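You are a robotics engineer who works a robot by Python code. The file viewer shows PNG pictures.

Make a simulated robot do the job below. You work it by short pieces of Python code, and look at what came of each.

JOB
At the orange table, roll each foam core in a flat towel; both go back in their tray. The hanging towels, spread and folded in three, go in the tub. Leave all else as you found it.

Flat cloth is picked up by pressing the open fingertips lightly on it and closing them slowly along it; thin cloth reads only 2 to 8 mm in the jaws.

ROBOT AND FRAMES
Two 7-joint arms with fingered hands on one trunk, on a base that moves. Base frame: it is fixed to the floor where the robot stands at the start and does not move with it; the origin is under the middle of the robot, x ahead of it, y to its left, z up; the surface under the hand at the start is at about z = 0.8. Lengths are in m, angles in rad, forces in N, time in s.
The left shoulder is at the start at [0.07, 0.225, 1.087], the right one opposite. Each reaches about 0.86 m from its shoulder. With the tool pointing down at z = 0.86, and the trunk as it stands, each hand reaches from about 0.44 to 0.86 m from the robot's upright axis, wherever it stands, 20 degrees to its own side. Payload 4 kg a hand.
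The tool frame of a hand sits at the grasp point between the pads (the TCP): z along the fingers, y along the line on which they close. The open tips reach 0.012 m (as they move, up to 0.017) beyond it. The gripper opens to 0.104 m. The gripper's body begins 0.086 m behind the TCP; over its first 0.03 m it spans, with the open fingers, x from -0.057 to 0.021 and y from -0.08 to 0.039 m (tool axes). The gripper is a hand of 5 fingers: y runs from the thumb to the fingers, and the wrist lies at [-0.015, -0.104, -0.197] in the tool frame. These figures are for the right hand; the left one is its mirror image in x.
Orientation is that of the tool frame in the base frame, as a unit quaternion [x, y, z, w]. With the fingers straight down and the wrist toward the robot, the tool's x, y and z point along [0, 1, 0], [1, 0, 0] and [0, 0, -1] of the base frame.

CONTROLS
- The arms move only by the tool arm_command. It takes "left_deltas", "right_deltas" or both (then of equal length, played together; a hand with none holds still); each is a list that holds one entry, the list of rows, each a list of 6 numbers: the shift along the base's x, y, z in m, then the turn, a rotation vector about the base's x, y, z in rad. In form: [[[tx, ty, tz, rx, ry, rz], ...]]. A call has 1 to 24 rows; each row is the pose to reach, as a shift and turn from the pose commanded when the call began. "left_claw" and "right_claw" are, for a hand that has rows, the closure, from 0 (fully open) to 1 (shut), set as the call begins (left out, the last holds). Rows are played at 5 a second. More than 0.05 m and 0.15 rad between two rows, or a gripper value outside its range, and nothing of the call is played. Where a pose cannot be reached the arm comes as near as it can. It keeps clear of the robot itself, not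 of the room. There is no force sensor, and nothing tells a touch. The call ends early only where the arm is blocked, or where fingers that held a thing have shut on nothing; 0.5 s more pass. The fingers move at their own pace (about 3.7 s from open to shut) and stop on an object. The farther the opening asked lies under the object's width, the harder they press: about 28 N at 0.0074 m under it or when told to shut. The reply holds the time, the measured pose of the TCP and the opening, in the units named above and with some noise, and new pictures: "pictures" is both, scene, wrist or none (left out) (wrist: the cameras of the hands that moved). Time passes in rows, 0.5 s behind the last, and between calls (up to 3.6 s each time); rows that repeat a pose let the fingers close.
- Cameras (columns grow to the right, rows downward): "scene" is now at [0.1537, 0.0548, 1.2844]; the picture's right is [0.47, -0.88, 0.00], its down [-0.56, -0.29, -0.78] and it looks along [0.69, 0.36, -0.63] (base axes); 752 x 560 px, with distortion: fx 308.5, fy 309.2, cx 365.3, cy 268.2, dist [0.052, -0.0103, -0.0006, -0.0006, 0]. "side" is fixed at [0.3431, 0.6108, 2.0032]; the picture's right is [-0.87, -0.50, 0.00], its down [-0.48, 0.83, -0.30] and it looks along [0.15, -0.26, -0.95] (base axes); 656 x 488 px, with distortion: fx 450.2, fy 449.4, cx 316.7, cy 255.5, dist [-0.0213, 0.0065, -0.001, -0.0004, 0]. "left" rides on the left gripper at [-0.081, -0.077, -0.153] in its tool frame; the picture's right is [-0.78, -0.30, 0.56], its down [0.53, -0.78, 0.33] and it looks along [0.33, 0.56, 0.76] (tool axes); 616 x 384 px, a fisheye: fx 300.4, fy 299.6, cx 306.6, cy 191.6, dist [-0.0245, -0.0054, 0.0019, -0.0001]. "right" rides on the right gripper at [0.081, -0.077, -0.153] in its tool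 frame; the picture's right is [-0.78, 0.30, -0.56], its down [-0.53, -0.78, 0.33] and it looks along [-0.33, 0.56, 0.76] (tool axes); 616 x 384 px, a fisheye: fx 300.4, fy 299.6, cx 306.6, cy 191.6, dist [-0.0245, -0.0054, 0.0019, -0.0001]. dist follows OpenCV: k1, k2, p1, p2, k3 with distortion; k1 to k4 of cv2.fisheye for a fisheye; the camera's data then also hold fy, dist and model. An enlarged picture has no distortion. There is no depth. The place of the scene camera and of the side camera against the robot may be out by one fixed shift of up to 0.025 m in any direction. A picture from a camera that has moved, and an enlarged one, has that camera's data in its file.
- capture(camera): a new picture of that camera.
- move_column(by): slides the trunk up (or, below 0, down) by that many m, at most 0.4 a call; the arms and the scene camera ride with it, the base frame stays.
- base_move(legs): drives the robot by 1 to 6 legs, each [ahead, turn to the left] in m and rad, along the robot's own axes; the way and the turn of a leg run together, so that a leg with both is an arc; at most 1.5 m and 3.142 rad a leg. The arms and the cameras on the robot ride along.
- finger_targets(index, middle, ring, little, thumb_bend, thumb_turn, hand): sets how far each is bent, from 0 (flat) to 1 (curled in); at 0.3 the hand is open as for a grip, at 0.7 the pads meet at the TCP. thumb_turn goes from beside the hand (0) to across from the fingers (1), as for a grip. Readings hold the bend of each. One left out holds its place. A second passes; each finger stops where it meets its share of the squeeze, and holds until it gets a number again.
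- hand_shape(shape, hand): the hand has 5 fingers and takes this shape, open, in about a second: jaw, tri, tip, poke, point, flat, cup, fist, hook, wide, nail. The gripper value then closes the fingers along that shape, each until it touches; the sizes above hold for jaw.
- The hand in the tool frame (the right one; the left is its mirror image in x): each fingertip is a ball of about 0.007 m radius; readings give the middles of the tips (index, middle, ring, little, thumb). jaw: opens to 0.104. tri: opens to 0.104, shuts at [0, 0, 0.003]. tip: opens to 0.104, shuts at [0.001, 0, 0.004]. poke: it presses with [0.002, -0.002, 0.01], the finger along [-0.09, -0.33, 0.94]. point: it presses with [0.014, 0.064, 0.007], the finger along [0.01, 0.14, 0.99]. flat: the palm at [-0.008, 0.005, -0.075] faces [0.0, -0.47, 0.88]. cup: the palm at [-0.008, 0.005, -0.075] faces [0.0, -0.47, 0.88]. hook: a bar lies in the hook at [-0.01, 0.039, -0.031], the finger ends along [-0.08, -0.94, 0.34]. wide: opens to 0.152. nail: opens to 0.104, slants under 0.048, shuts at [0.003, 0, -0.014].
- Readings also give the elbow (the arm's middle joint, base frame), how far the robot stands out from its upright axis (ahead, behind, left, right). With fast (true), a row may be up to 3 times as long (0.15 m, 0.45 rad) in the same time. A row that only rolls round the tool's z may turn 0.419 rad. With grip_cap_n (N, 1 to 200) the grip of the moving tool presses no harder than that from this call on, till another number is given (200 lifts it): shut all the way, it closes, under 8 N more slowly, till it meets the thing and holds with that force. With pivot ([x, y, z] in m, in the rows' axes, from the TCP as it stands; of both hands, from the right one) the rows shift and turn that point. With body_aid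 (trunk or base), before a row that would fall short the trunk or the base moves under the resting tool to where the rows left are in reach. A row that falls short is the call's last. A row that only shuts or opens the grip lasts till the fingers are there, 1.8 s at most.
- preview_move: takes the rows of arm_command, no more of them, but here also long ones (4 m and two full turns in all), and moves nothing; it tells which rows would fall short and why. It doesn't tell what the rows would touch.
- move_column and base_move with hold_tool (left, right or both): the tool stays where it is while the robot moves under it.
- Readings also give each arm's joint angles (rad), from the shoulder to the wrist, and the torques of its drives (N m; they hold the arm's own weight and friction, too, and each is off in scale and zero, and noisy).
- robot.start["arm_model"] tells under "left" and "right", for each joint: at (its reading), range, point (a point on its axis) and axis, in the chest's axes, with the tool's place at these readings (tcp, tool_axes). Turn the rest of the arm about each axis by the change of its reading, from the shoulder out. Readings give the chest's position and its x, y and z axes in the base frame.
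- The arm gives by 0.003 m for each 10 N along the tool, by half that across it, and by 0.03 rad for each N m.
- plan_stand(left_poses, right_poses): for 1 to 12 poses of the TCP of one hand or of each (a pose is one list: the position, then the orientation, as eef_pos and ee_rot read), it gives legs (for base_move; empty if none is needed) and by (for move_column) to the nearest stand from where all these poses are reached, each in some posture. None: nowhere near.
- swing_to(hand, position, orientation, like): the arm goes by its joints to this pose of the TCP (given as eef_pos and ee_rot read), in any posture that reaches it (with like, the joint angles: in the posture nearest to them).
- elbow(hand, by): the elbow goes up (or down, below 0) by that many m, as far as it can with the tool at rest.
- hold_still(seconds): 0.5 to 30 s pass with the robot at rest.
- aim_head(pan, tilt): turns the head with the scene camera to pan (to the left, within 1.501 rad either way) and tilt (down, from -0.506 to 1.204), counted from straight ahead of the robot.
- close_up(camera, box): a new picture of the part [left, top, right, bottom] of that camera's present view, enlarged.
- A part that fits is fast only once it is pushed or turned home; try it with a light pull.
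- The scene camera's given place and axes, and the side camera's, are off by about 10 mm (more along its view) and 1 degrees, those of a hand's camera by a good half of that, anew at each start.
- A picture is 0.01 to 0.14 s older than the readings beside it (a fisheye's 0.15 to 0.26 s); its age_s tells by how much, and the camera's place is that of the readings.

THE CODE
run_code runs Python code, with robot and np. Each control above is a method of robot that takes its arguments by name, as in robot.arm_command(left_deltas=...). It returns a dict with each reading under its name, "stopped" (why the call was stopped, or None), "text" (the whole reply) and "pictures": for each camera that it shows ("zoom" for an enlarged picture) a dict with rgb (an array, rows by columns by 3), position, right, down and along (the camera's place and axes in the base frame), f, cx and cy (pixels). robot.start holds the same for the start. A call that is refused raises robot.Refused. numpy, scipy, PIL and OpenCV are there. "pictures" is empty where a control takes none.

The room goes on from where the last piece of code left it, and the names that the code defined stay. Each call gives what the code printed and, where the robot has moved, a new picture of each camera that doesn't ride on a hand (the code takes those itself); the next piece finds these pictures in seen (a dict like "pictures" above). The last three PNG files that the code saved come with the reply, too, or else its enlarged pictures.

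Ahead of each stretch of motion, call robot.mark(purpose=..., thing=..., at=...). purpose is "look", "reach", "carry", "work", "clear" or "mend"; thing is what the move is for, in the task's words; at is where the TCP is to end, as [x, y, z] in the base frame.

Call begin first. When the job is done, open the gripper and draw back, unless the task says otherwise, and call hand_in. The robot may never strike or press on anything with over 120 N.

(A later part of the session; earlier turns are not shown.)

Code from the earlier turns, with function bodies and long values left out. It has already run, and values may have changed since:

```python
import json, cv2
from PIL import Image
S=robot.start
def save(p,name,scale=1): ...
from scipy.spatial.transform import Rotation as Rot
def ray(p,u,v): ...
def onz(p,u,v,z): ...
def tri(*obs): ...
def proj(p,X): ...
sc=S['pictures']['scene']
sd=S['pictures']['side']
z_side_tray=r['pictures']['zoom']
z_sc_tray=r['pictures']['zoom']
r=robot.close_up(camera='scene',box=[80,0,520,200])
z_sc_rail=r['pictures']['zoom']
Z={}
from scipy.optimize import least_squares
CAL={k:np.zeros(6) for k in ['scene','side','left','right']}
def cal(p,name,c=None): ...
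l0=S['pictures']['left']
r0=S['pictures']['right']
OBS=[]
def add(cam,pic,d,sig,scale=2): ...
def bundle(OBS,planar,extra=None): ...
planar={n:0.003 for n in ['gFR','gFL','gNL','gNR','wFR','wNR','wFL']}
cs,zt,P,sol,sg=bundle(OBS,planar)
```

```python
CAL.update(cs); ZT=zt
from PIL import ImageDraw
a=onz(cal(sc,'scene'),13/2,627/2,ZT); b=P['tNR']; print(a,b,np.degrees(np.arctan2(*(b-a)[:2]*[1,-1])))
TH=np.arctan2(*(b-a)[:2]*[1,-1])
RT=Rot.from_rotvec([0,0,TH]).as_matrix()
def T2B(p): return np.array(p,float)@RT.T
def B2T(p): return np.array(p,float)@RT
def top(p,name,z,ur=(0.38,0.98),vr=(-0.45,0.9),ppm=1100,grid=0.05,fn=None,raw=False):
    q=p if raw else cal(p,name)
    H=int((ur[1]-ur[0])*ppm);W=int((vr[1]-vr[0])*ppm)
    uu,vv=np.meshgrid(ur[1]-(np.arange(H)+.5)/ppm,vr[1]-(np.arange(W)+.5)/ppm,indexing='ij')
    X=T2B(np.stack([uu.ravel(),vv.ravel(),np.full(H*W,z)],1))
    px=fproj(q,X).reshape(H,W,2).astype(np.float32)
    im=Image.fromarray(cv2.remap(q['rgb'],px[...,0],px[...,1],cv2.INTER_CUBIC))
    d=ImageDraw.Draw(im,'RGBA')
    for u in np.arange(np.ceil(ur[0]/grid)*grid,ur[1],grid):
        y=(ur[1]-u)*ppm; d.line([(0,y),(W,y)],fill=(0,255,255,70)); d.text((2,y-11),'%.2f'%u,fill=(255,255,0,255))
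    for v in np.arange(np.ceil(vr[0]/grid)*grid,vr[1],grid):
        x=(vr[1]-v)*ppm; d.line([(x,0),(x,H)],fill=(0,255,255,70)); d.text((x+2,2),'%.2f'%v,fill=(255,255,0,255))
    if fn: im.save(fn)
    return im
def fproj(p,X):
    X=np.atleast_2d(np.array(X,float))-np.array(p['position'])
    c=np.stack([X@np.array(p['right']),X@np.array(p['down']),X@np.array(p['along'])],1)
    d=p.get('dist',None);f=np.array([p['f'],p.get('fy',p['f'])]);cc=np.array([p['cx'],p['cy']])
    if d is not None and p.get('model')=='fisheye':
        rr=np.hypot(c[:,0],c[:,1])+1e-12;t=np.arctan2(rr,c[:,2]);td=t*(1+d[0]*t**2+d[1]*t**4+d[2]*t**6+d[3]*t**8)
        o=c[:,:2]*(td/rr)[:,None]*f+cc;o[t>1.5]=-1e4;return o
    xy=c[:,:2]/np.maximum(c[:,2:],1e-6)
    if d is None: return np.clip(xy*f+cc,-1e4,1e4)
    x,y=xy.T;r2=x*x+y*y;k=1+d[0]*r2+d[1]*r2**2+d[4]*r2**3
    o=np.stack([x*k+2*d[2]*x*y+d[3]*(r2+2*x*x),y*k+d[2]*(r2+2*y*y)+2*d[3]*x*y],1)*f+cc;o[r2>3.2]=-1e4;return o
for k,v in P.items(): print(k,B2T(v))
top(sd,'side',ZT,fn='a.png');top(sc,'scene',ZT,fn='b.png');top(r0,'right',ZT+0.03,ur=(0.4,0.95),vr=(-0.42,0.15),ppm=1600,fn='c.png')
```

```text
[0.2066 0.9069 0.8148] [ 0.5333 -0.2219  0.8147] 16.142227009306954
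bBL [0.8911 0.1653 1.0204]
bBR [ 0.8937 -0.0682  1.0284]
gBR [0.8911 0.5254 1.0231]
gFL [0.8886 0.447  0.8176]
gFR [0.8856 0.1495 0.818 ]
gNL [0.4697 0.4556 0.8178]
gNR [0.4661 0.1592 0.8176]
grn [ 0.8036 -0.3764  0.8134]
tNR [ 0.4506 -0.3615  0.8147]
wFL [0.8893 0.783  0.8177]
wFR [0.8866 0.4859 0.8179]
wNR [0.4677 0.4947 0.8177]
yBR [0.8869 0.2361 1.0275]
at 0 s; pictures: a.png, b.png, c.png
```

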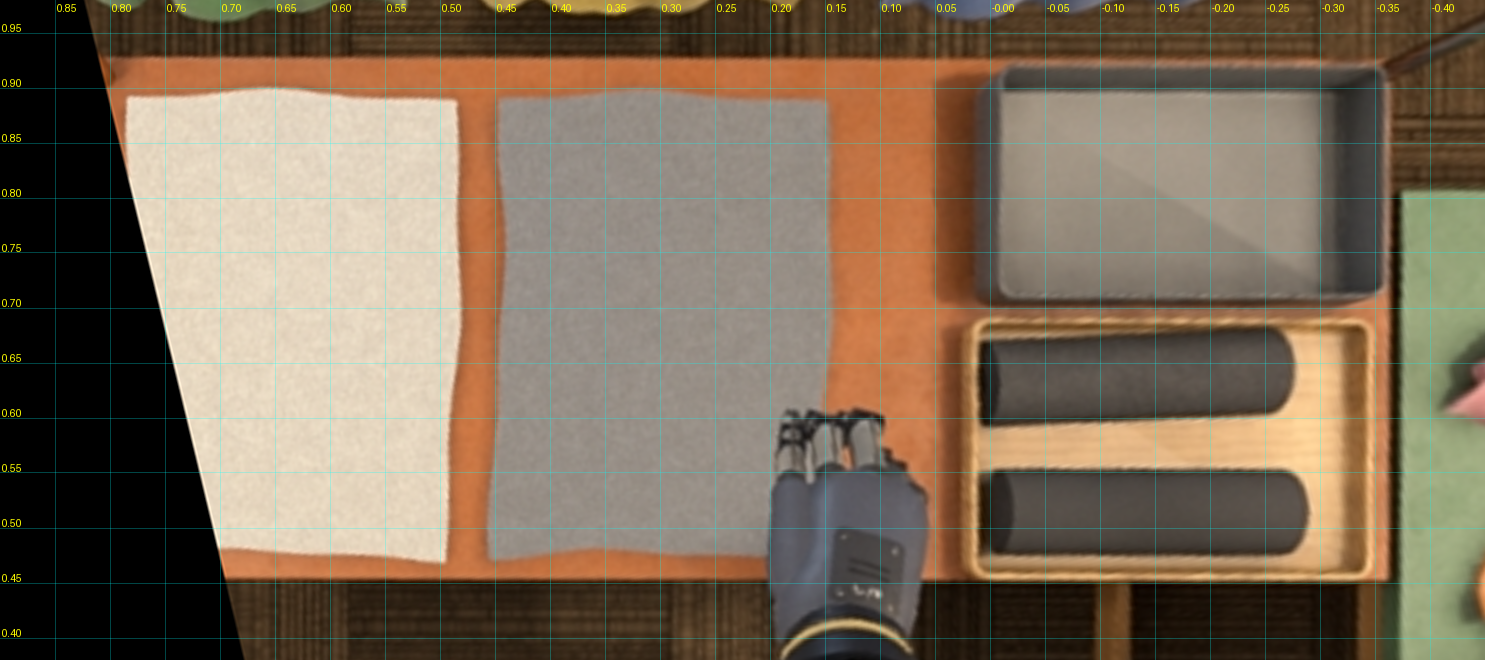

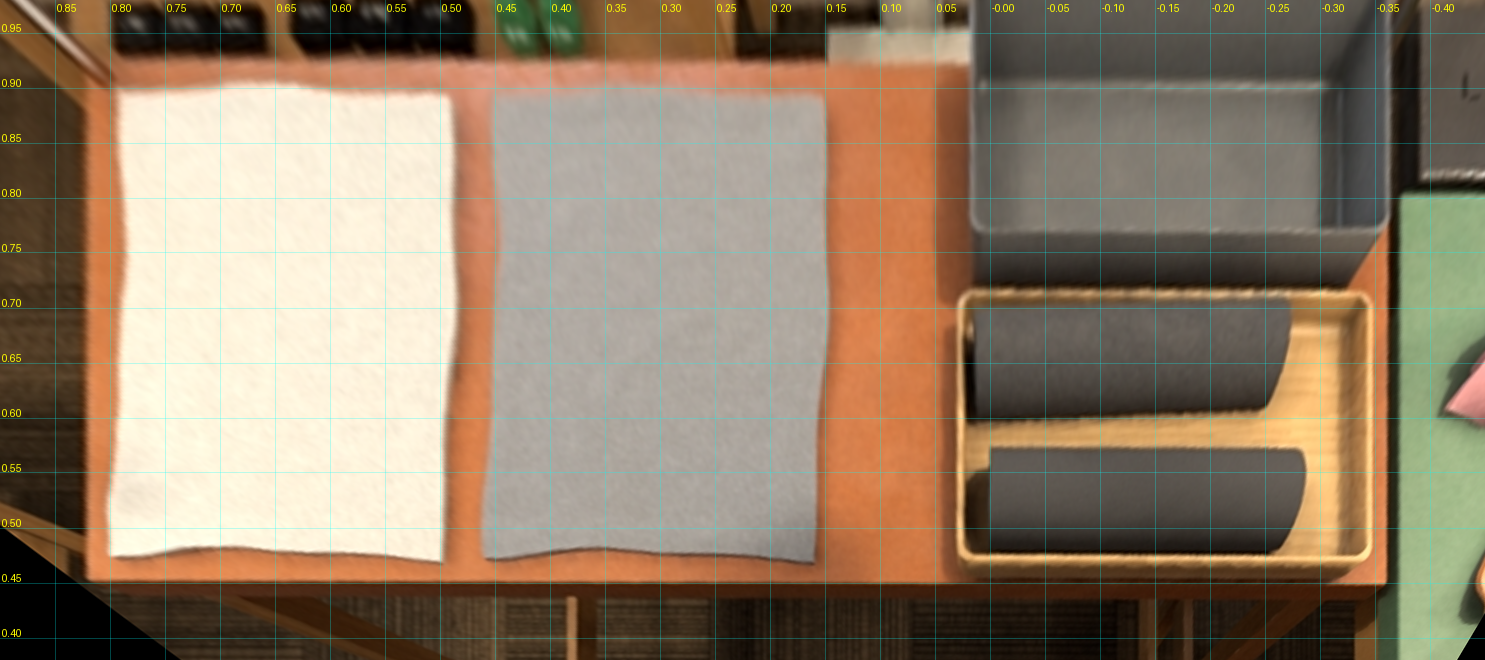

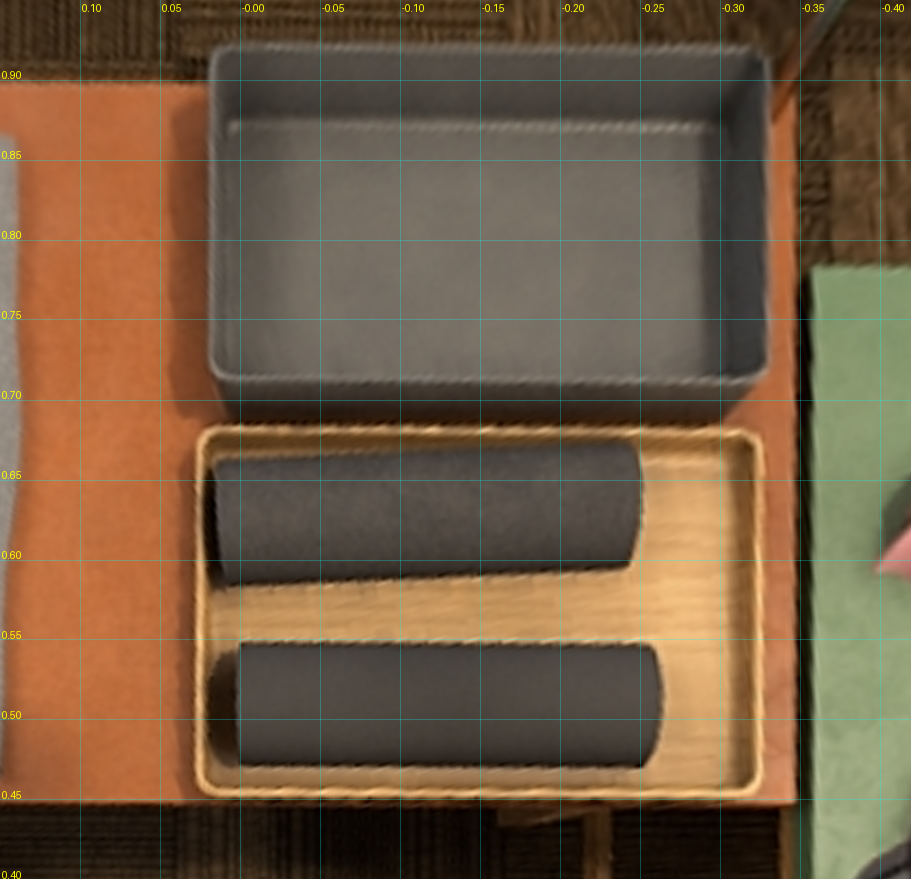

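```python
Z['sc3']=robot.close_up(camera='scene',box=[90,10,290,170])['pictures']['zoom']; save(Z['sc3'],'a.png',2)
Z['sc4']=robot.close_up(camera='scene',box=[300,15,520,185])['pictures']['zoom']; save(Z['sc4'],'b.png',2)
Z['sd3']=robot.close_up(camera='side',box=[0,60,260,400])['pictures']['zoom']; save(Z['sd3'],'c.png',2)
AM=S['arm_model']
def fk(side,q):
    m=AM[side];Rm=np.eye(3);t=np.zeros(3);pts=[];axs=[]
    for i in range(7):
        a=np.array(m['axis'][i]);a=a/np.linalg.norm(a);p=np.array(m['point'][i])
        pts.append(Rm@p+t);axs.append(Rm@a)
        Ri=Rot.from_rotvec(a*(q[i]-m['at'][i])).as_matrix()
        t=Rm@(p-Ri@p)+t;Rm=Rm@Ri
    return Rm@np.array(m['tcp'])+t,Rm@np.array(m['tool_axes']).T,np.array(pts),np.array(axs)
for s in ['left','right']:
    p,R_,pts,axs=fk(s,np.zeros(7));print(s,p,'\n',R_,'\n',pts,'\n',axs)
```

```text
left [ 0.0348  0.21   -0.8603] 
 [[ 0.0002  0.7988 -0.6016]
 [ 1.     -0.0002  0.0001]
 [-0.     -0.6016 -0.7988]] 
 [[ 0.0699  0.1548  0.0001]
 [ 0.0699  0.2248  0.0001]
 [ 0.0698  0.2248 -0.0989]
 [ 0.09    0.2248 -0.3299]
 [ 0.07    0.2249 -0.4291]
 [ 0.07    0.2249 -0.6399]
 [ 0.07    0.225  -0.6948]] 
 [[ 0.     -1.     -0.0002]
 [ 1.      0.      0.0003]
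 [-0.0004 -0.0001  1.    ]
 [-0.0001 -1.     -0.0001]
 [-0.0003 -0.0001  1.    ]
 [-0.0002 -1.     -0.    ]
 [-0.0003  0.      1.    ]]
right [ 0.0348 -0.2101 -0.8605] 
 [[ 0.0003  0.7987 -0.6017]
 [ 1.     -0.0001  0.0002]
 [ 0.0001 -0.6017 -0.7987]] 
 [[ 0.0699 -0.1552  0.    ]
 [ 0.0699 -0.2252 -0.    ]
 [ 0.07   -0.2252 -0.099 ]
 [ 0.09   -0.2251 -0.3301]
 [ 0.0701 -0.2251 -0.4292]
 [ 0.07   -0.2251 -0.6401]
 [ 0.07   -0.2251 -0.6951]] 
 [[ 0.     -1.     -0.0002]
 [-1.     -0.     -0.0001]
 [ 0.0001  0.0003 -1.    ]
 [-0.     -1.     -0.0002]
 [ 0.0001  0.0001 -1.    ]
 [-0.0001 -1.     -0.0001]
 [ 0.0001  0.0001 -1.    ]]
at 0 s; pictures: a.png, b.png, c.png
```

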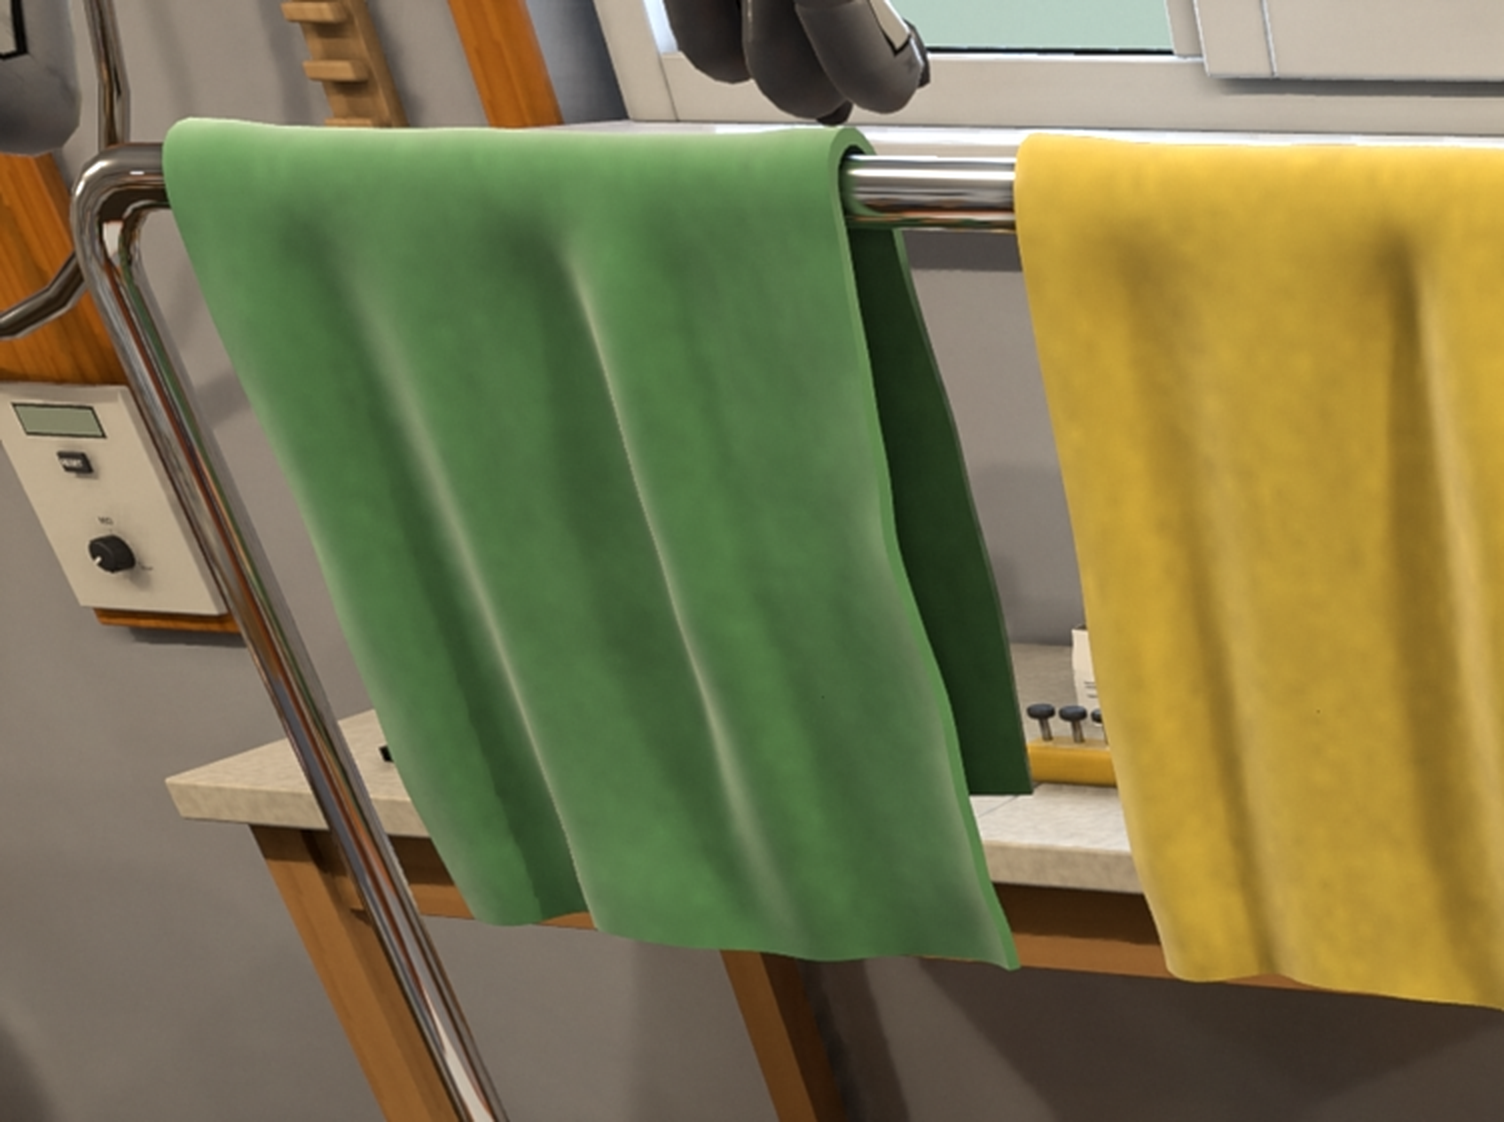

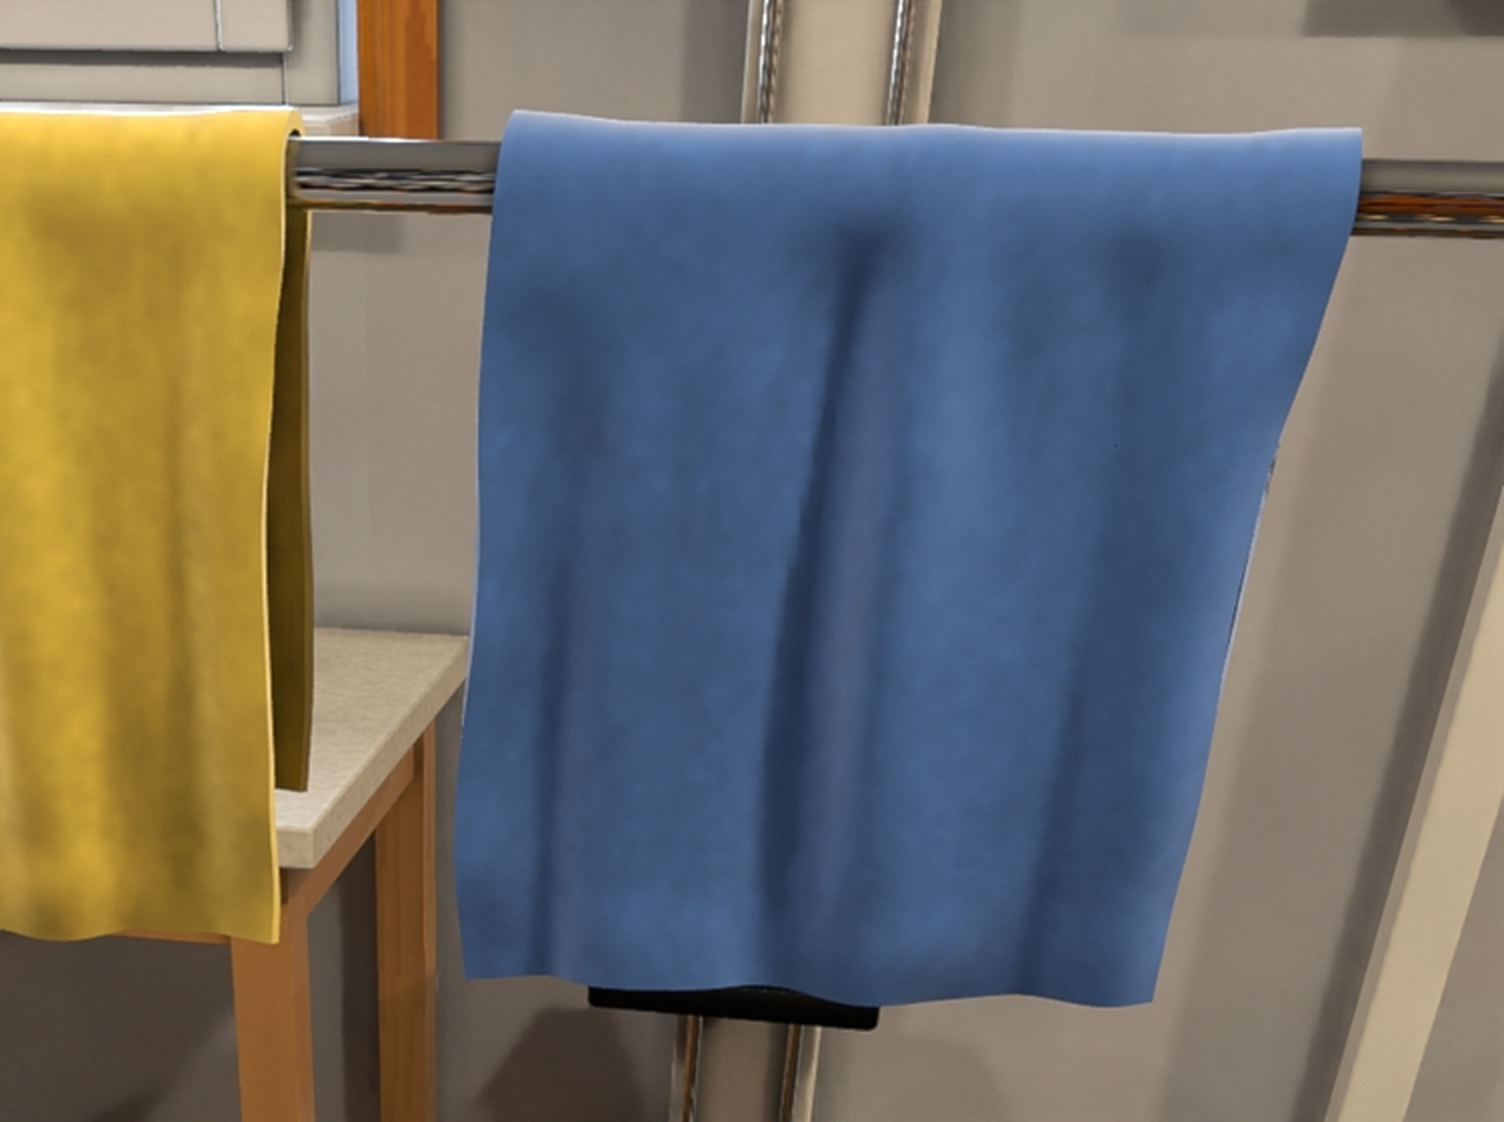

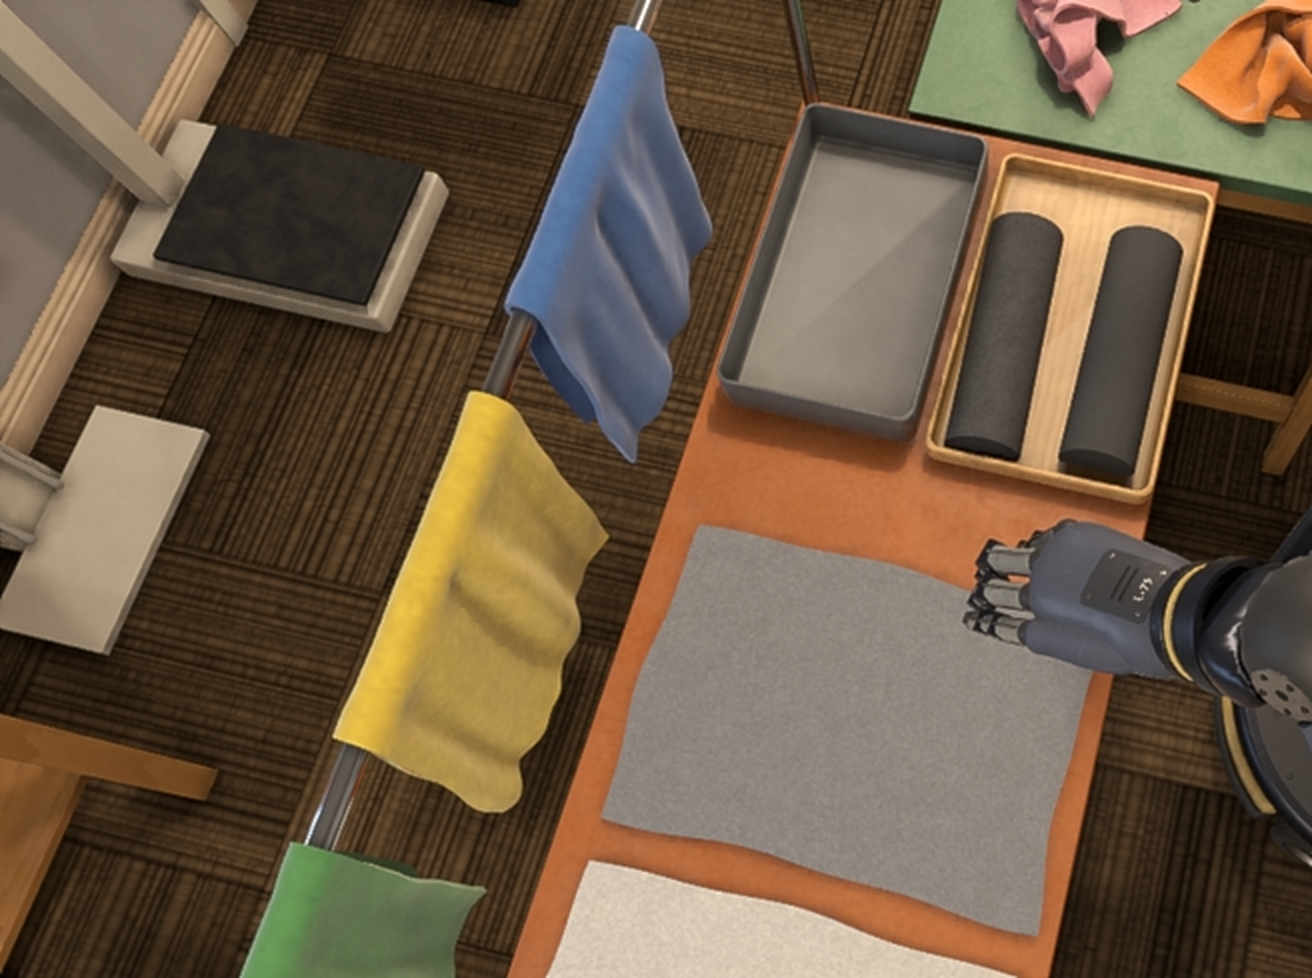

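```python
def px(u,v,s=2): return (u+.5)/s-.5,(v+.5)/s-.5
def onplaneT(p,u,v,axis,val):
    o,r=ray(p,u,v);o=B2T(o);r=B2T(r);return o+r*(val-o[axis])/r[axis]
c3=cal(Z['sc3'],'scene');c4=cal(Z['sc4'],'scene');d3=cal(Z['sd3'],'side')
print('green back corner',onplaneT(c3,*px(1031,794),1,0.525),'top',onplaneT(c3,*px(845,126),1,0.525),'front',onplaneT(c3,*px(1015,967),1,0.525))
print('blue back',onplaneT(d3,*px(590,423),1,0.165),onplaneT(d3,*px(635,462),1,0.165))
print('blue top',B2T(tri((c4,*px(515,110)),(d3,*px(513,300)))[0]),B2T(tri((c4,*px(1361,128)),(d3,*px(628,26)))[0]))
# cores: fit cylinders to silhouettes
def cylfit(obs,x0):
    def res(x):
        u0,sl,z,R=x;a=np.array([u0,-0.125,z]);d=np.array([sl,1,0]);r=[]
        for p,u,v in obs:
            o,rr=ray(p,u,v);o=B2T(o);rr=B2T(rr);n=np.cross(rr,d);n/=np.linalg.norm(n)
            r.append(abs((a-o)@n)-R)
        return r
    s=least_squares(res,x0);return s.x,s.fun
zs=cal(z_side_tray,'side');zc=cal(z_sc_tray,'scene');rr0=cal(r0,'right')
print(cylfit([(zs,467,181),(zs,416,398),(zs,541,193),(zs,494,408),(zc,129,290),(zc,478,348),(zc,122,385),(zc,480,453),(rr0,*px(234,442)),(rr0,*px(462,506)),(rr0,*px(221,516)),(rr0,*px(452,577))],[0.513,0,0.855,0.036]))
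print(cylfit([(zs,348,166),(zs,301,385),(zs,421,178),(zs,378,396),(zc,126,191),(zc,425,226),(zc,119,265),(zc,422,307),(rr0,*px(253,336)),(rr0,*px(472,399)),(rr0,*px(238,404)),(rr0,*px(460,463))],[0.635,0,0.855,0.036]))
def ik(side,p,Rm,q0,w=0.02,qref=None):
    rg=np.array(AM[side]['range']);qref=q0 if qref is None else qref
    def res(q):
        pp,RR,_,_=fk(side,q)
        return np.r_[(pp-p)*10,Rot.from_matrix(RR@Rm.T).as_rotvec()*3,w*(q-qref)]
    s=least_squares(res,np.clip(q0,rg[:,0]+.03,rg[:,1]-.03),bounds=(rg[:,0]+.02,rg[:,1]-.02),xtol=1e-5,ftol=1e-5)
    pp,RR,pts,_=fk(side,s.x)
    return s.x,np.linalg.norm(pp-p),pts[3]
R0=np.array([[0,1,0],[1,0,0],[0,0,-1.]])
def ori(tilt=0,yaw=0,roll=0):
    # table frame; tilt>0: fingers point forward; roll about u ; yaw about z (deg)
    return (Rot.from_euler('z',yaw,degrees=True)*Rot.from_euler('x',roll,degrees=True)*Rot.from_euler('y',-tilt,degrees=True)).as_matrix()@R0
print(ori(30)[:,2])
def chk(side,pT,RTm,stand,q0):
    u,v,h,zc=stand;Rh=Rot.from_euler('z',h,degrees=True).as_matrix()
    return ik(side,Rh.T@(np.array(pT)-[u,v,zc]),Rh.T@RTm,np.array(q0,float))
st=(0.12,0.30,0,1.2)
for q0 in [[0.3,0.5,0,1.5,0,0,0],[0.3,0.5,0,1.5,1.5,0,1.5],[0.3,0.5,0,1.5,-1.5,0,-1.5],[0.3,0.5,0,1.5,2.5,0,-2.5],S['right_joint angles']]:
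    print(chk('right',(0.6,0.18,0.83),ori(),st,q0))
```

```text
green back corner [0.9262 0.525  1.0715] top [0.917  0.525  1.2638] front [0.8905 0.525  1.022 ]
blue back [0.9083 0.165  1.0902] [0.8914 0.165  1.0178]
blue top [0.9094 0.1554 1.2655] [ 0.9056 -0.0747  1.2645]
(array([ 0.5124, -0.0018,  0.8296,  0.0381]), array([ 0.0012,  0.0008,  0.0012,  0.0008, -0.0018, -0.0011, -0.0014, -0.0016, -0.0004,  0.0012, -0.0005,  0.0016]))
(array([ 0.6334, -0.0436,  0.8321,  0.0367]), array([ 0.0027,  0.0015,  0.002 ,  0.0026, -0.0023, -0.0021, -0.0031, -0.0013, -0.0003,  0.0003, -0.0005,  0.0004]))
[ 0.5    0.    -0.866]
(array([ 0.0764, -0.0516, -0.2679,  2.0671, -0.186 , -1.5243,  0.2094]), np.float64(2.8548819415564324e-05), array([ 0.1144, -0.2028, -0.3269]))
(array([ 0.5375,  0.6027, -0.9574,  2.067 ,  0.239 , -1.5008,  1.0437]), np.float64(2.9041961300144133e-05), array([ 0.2239, -0.3987, -0.2356]))
(array([ 0.6728,  0.6669, -1.1214,  2.0664, -2.8423,  1.4648, -1.9688]), np.float64(3.4268837917722896e-05), array([ 0.2454, -0.4151, -0.2061]))
(array([ 0.0492, -0.1474, -0.2513,  2.0612,  2.8423,  1.5014, -2.982 ]), np.float64(0.006243985632815077), array([ 0.1054, -0.1717, -0.3244]))
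(array([ 1.4671,  0.6554, -2.0534,  2.0661, -2.6296,  1.1965, -1.3477]), np.float64(3.444699547839147e-05), array([ 0.3399, -0.4123, -0.0374]))
at 0 s; pictures: none, as the robot has not moved
```

```python
from scipy.spatial.transform import Slerp
from scipy.interpolate import PchipInterpolator, CubicSpline
CMD={}; LAST=S; LOG=[]
def pose_of(r,s): return np.array(r[s+'_eef_pos']),Rot.from_quat(r[s+'_ee_rot']).as_matrix()
def sync(r,sides=('left','right')):
    global LAST; LAST=r
    for s in sides: CMD[s]=pose_of(r,s)
def eul(Rb):
    e=Rot.from_matrix(RT.T@Rb@R0.T).as_euler('ZXY',degrees=True); return np.array([-e[2],e[0],e[1]])
def show(r,sides=('left','right')):
    print('t',r.get('time_s'),'stopped',r['stopped'],'chest',r['chest position'])
    for s in sides:
        p,R_=pose_of(r,s)
        print(' ',s,'T',B2T(p),'tilt/yaw/roll',eul(R_).round(1),'err',B2T(p-CMD[s][0]).round(4),'open',r[s+'_opening'],'\n    q',r[s+'_joint angles'],'tq',r[s+'_joint torques'],'elbowT',B2T(r[s+'_elbow']).round(2))
def mark(purpose,thing,atT): robot.mark(purpose=purpose,thing=thing,at=[float(x) for x in T2B(atT)])
def swing(s,pT,RTm,like):
    global LAST
    r=robot.swing_to(hand=s,position=[float(x) for x in T2B(pT)],orientation=[float(x) for x in Rot.from_matrix(RT@RTm).as_quat()],like=[float(x) for x in like])
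    LAST=r; CMD[s]=(T2B(pT),RT@RTm); return r
sync(S)
print(chk('right',(0.513,-0.128,0.99),ori(),(0,0,-16.1,1.2),[0.5,0.5,-0.8,2.0,0.2,-1.5,0.9]),chk('right',(0.513,-0.128,0.84),ori(),(0,0,-16.1,1.2),[0.5,0.5,-0.8,2.0,0.2,-1.5,0.9]))
print('green table near corner',B2T(onz(cal(sd,'side'),*px(958,272),0.805)))
mark('reach','near foam core',(0.513,-0.128,0.84))
r=robot.move_column(by=0.115); sync(r); show(r)
PICS={}
PICS['r1']=robot.capture(camera='right')['pictures']['right']
q,_,_=chk('right',(0.513,-0.128,1.0),ori(),(0,0,-16.1,1.2),[0.7,0.6,-0.9,2.0,0.2,-1.5,0.9])
r=swing('right',(0.513,-0.128,1.0),ori(),q); show(r); print(r['text'])
PICS['r2']=robot.capture(camera='right')['pictures']['right']; save(PICS['r2'],'a.png',2)
```

```text
(array([ 0.8979,  0.1412, -0.839 ,  1.8626,  0.4183, -1.7927,  0.7236]), np.float64(9.117388753323784e-06), array([ 0.3355, -0.2568, -0.1944])) (array([ 0.6513,  0.2097, -0.9583,  1.7336,  0.236 , -1.4376,  0.7345]), np.float64(8.642963251318254e-06), array([ 0.2769, -0.2778, -0.2524]))
green table near corner [ 0.1946 -0.3802  0.805 ]
t 2.0 stopped None chest [0.0004, 0.0003, 1.2013]
  left T [0.491  0.2882 1.4005] tilt/yaw/roll [ -0.1 -16.3  -0.1] err [0. 0. 0.] open 0.1038 
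    q [0.201, 2.227, 0.475, 1.501, 2.159, -1.553, 0.223] tq [4.17, 11.27, 4.94, -4.0, -0.05, 0.69, -0.05] elbowT [0.18 0.45 1.41]
  right T [ 0.4596 -0.1493  1.4147] tilt/yaw/roll [ -0.1 -16.1  -0.1] err [0. 0. 0.] open 0.1038 
    q [2.52, 0.222, -1.609, 1.21, -1.302, 1.703, -2.142] tq [11.76, 1.66, 3.09, -3.95, -0.54, -0.53, -0.07] elbowT [ 0.17 -0.34  1.47]
t 7.6 stopped None chest [0.0002, 0.0003, 1.2011]
  left T [0.4908 0.2882 1.4009] tilt/yaw/roll [ -0.2 -16.3  -0. ] err [-0.0002  0.0001  0.0004] open 0.1038 
    q [0.199, 2.229, 0.475, 1.497, 2.159, -1.555, 0.222] tq [4.87, 10.36, 4.68, -3.85, -0.15, 0.79, 0.01] elbowT [0.18 0.45 1.41]
  right T [ 0.5135 -0.128   0.9998] tilt/yaw/roll [-0. -0.  0.] err [ 0.0005  0.     -0.0002] open 0.1038 
    q [1.026, 0.222, -0.963, 1.862, 0.559, -1.74, 0.855] tq [15.31, -1.5, 4.76, 3.05, -0.46, 0.28, -0.02] elbowT [ 0.26 -0.37  1.04]
time_s: 7.6
left_eef_pos: [0.3913, 0.4133, 1.4009]
left_ee_rot: [0.708, 0.706, -0.001, -0.001]
left_opening: 0.1038
left_shape: jaw
left_bend: [0.3, 0.3, 0.3, 0.3, 0.3, 0.97]
left_fingertips: [[-0.0061, 0.0574, 0.003], [0.0108, 0.0593, 0.005], [0.0281, 0.0595, -0.0004], [0.0427, 0.0564, -0.0186], [0.0003, -0.0595, 0.0018]]
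left_joint angles: [0.199, 2.229, 0.475, 1.497, 2.159, -1.555, 0.222]
left_joint torques: [4.87, 10.36, 4.68, -3.85, -0.15, 0.79, 0.01]
left_elbow: [0.046, 0.481, 1.41]
right_eef_pos: [0.5288, 0.0198, 0.9998]
right_ee_rot: [0.601, 0.799, 0.0, 0.0]
right_opening: 0.1038
right_shape: jaw
right_bend: [0.3, 0.3, 0.3, 0.3, 0.3, 0.97]
right_fingertips: [[0.0064, 0.0583, 0.0031], [-0.0119, 0.0593, 0.0045], [-0.0285, 0.0588, 0.0005], [-0.0433, 0.0575, -0.0196], [0.0006, -0.0593, 0.0015]]
right_joint angles: [1.026, 0.222, -0.963, 1.862, 0.559, -1.74, 0.855]
right_joint torques: [15.31, -1.5, 4.76, 3.05, -0.46, 0.28, -0.02]
right_elbow: [0.354, -0.282, 1.042]
trunk travel left (down, up): [-0.697, 0.243]
robot x, y, heading: [-0.0014, -0.0027, 0.001]
stands out: [0.61, 0.27, 0.56, 0.35]
chest position: [0.0002, 0.0003, 1.2011]
chest axes: [[1.0, 0.0, -0.0001], [0.0, 1.0, -0.0002], [0.0001, 0.0002, 1.0]]
head pan, tilt: [0.485, 0.679]
at 8 s; pictures: scene, side, a.png
```

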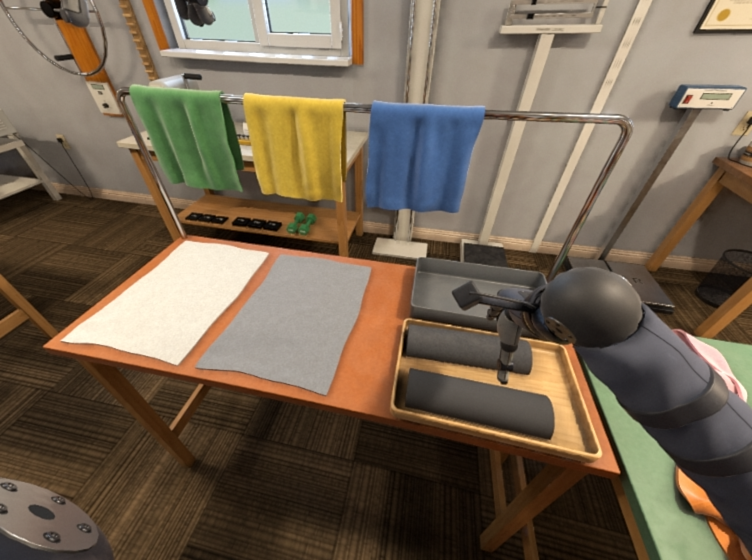

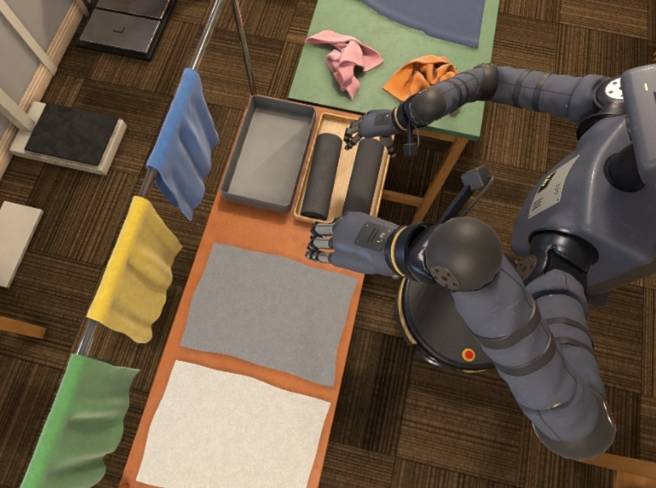

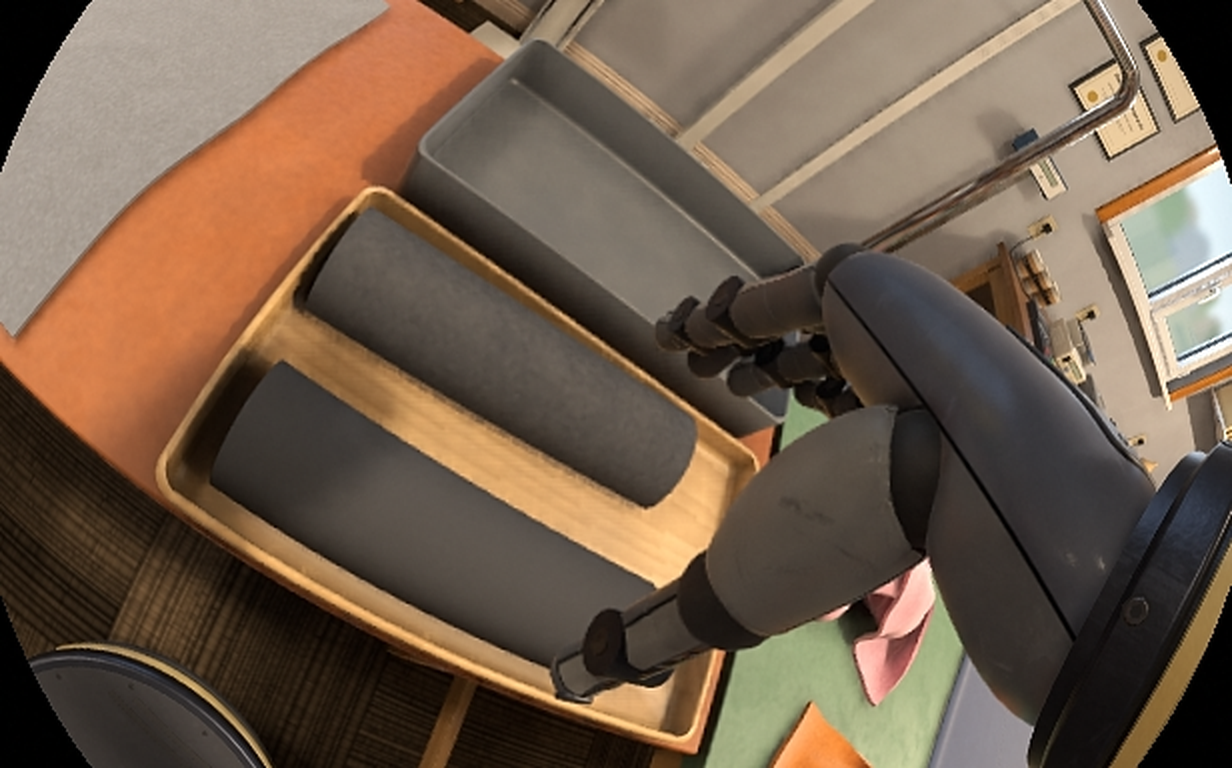

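```python
PICS['sc1']=seen['scene']; PICS['sd1']=seen['side']
save(PICS['r1'],'a.png',2); save(PICS['sc1'],'b.png',2)
Z['sd4']=robot.close_up(camera='side',box=[290,90,430,195])['pictures']['zoom']; save(Z['sd4'],'c.png',2)
```

```text
at 8 s; pictures: a.png, b.png, c.png
```

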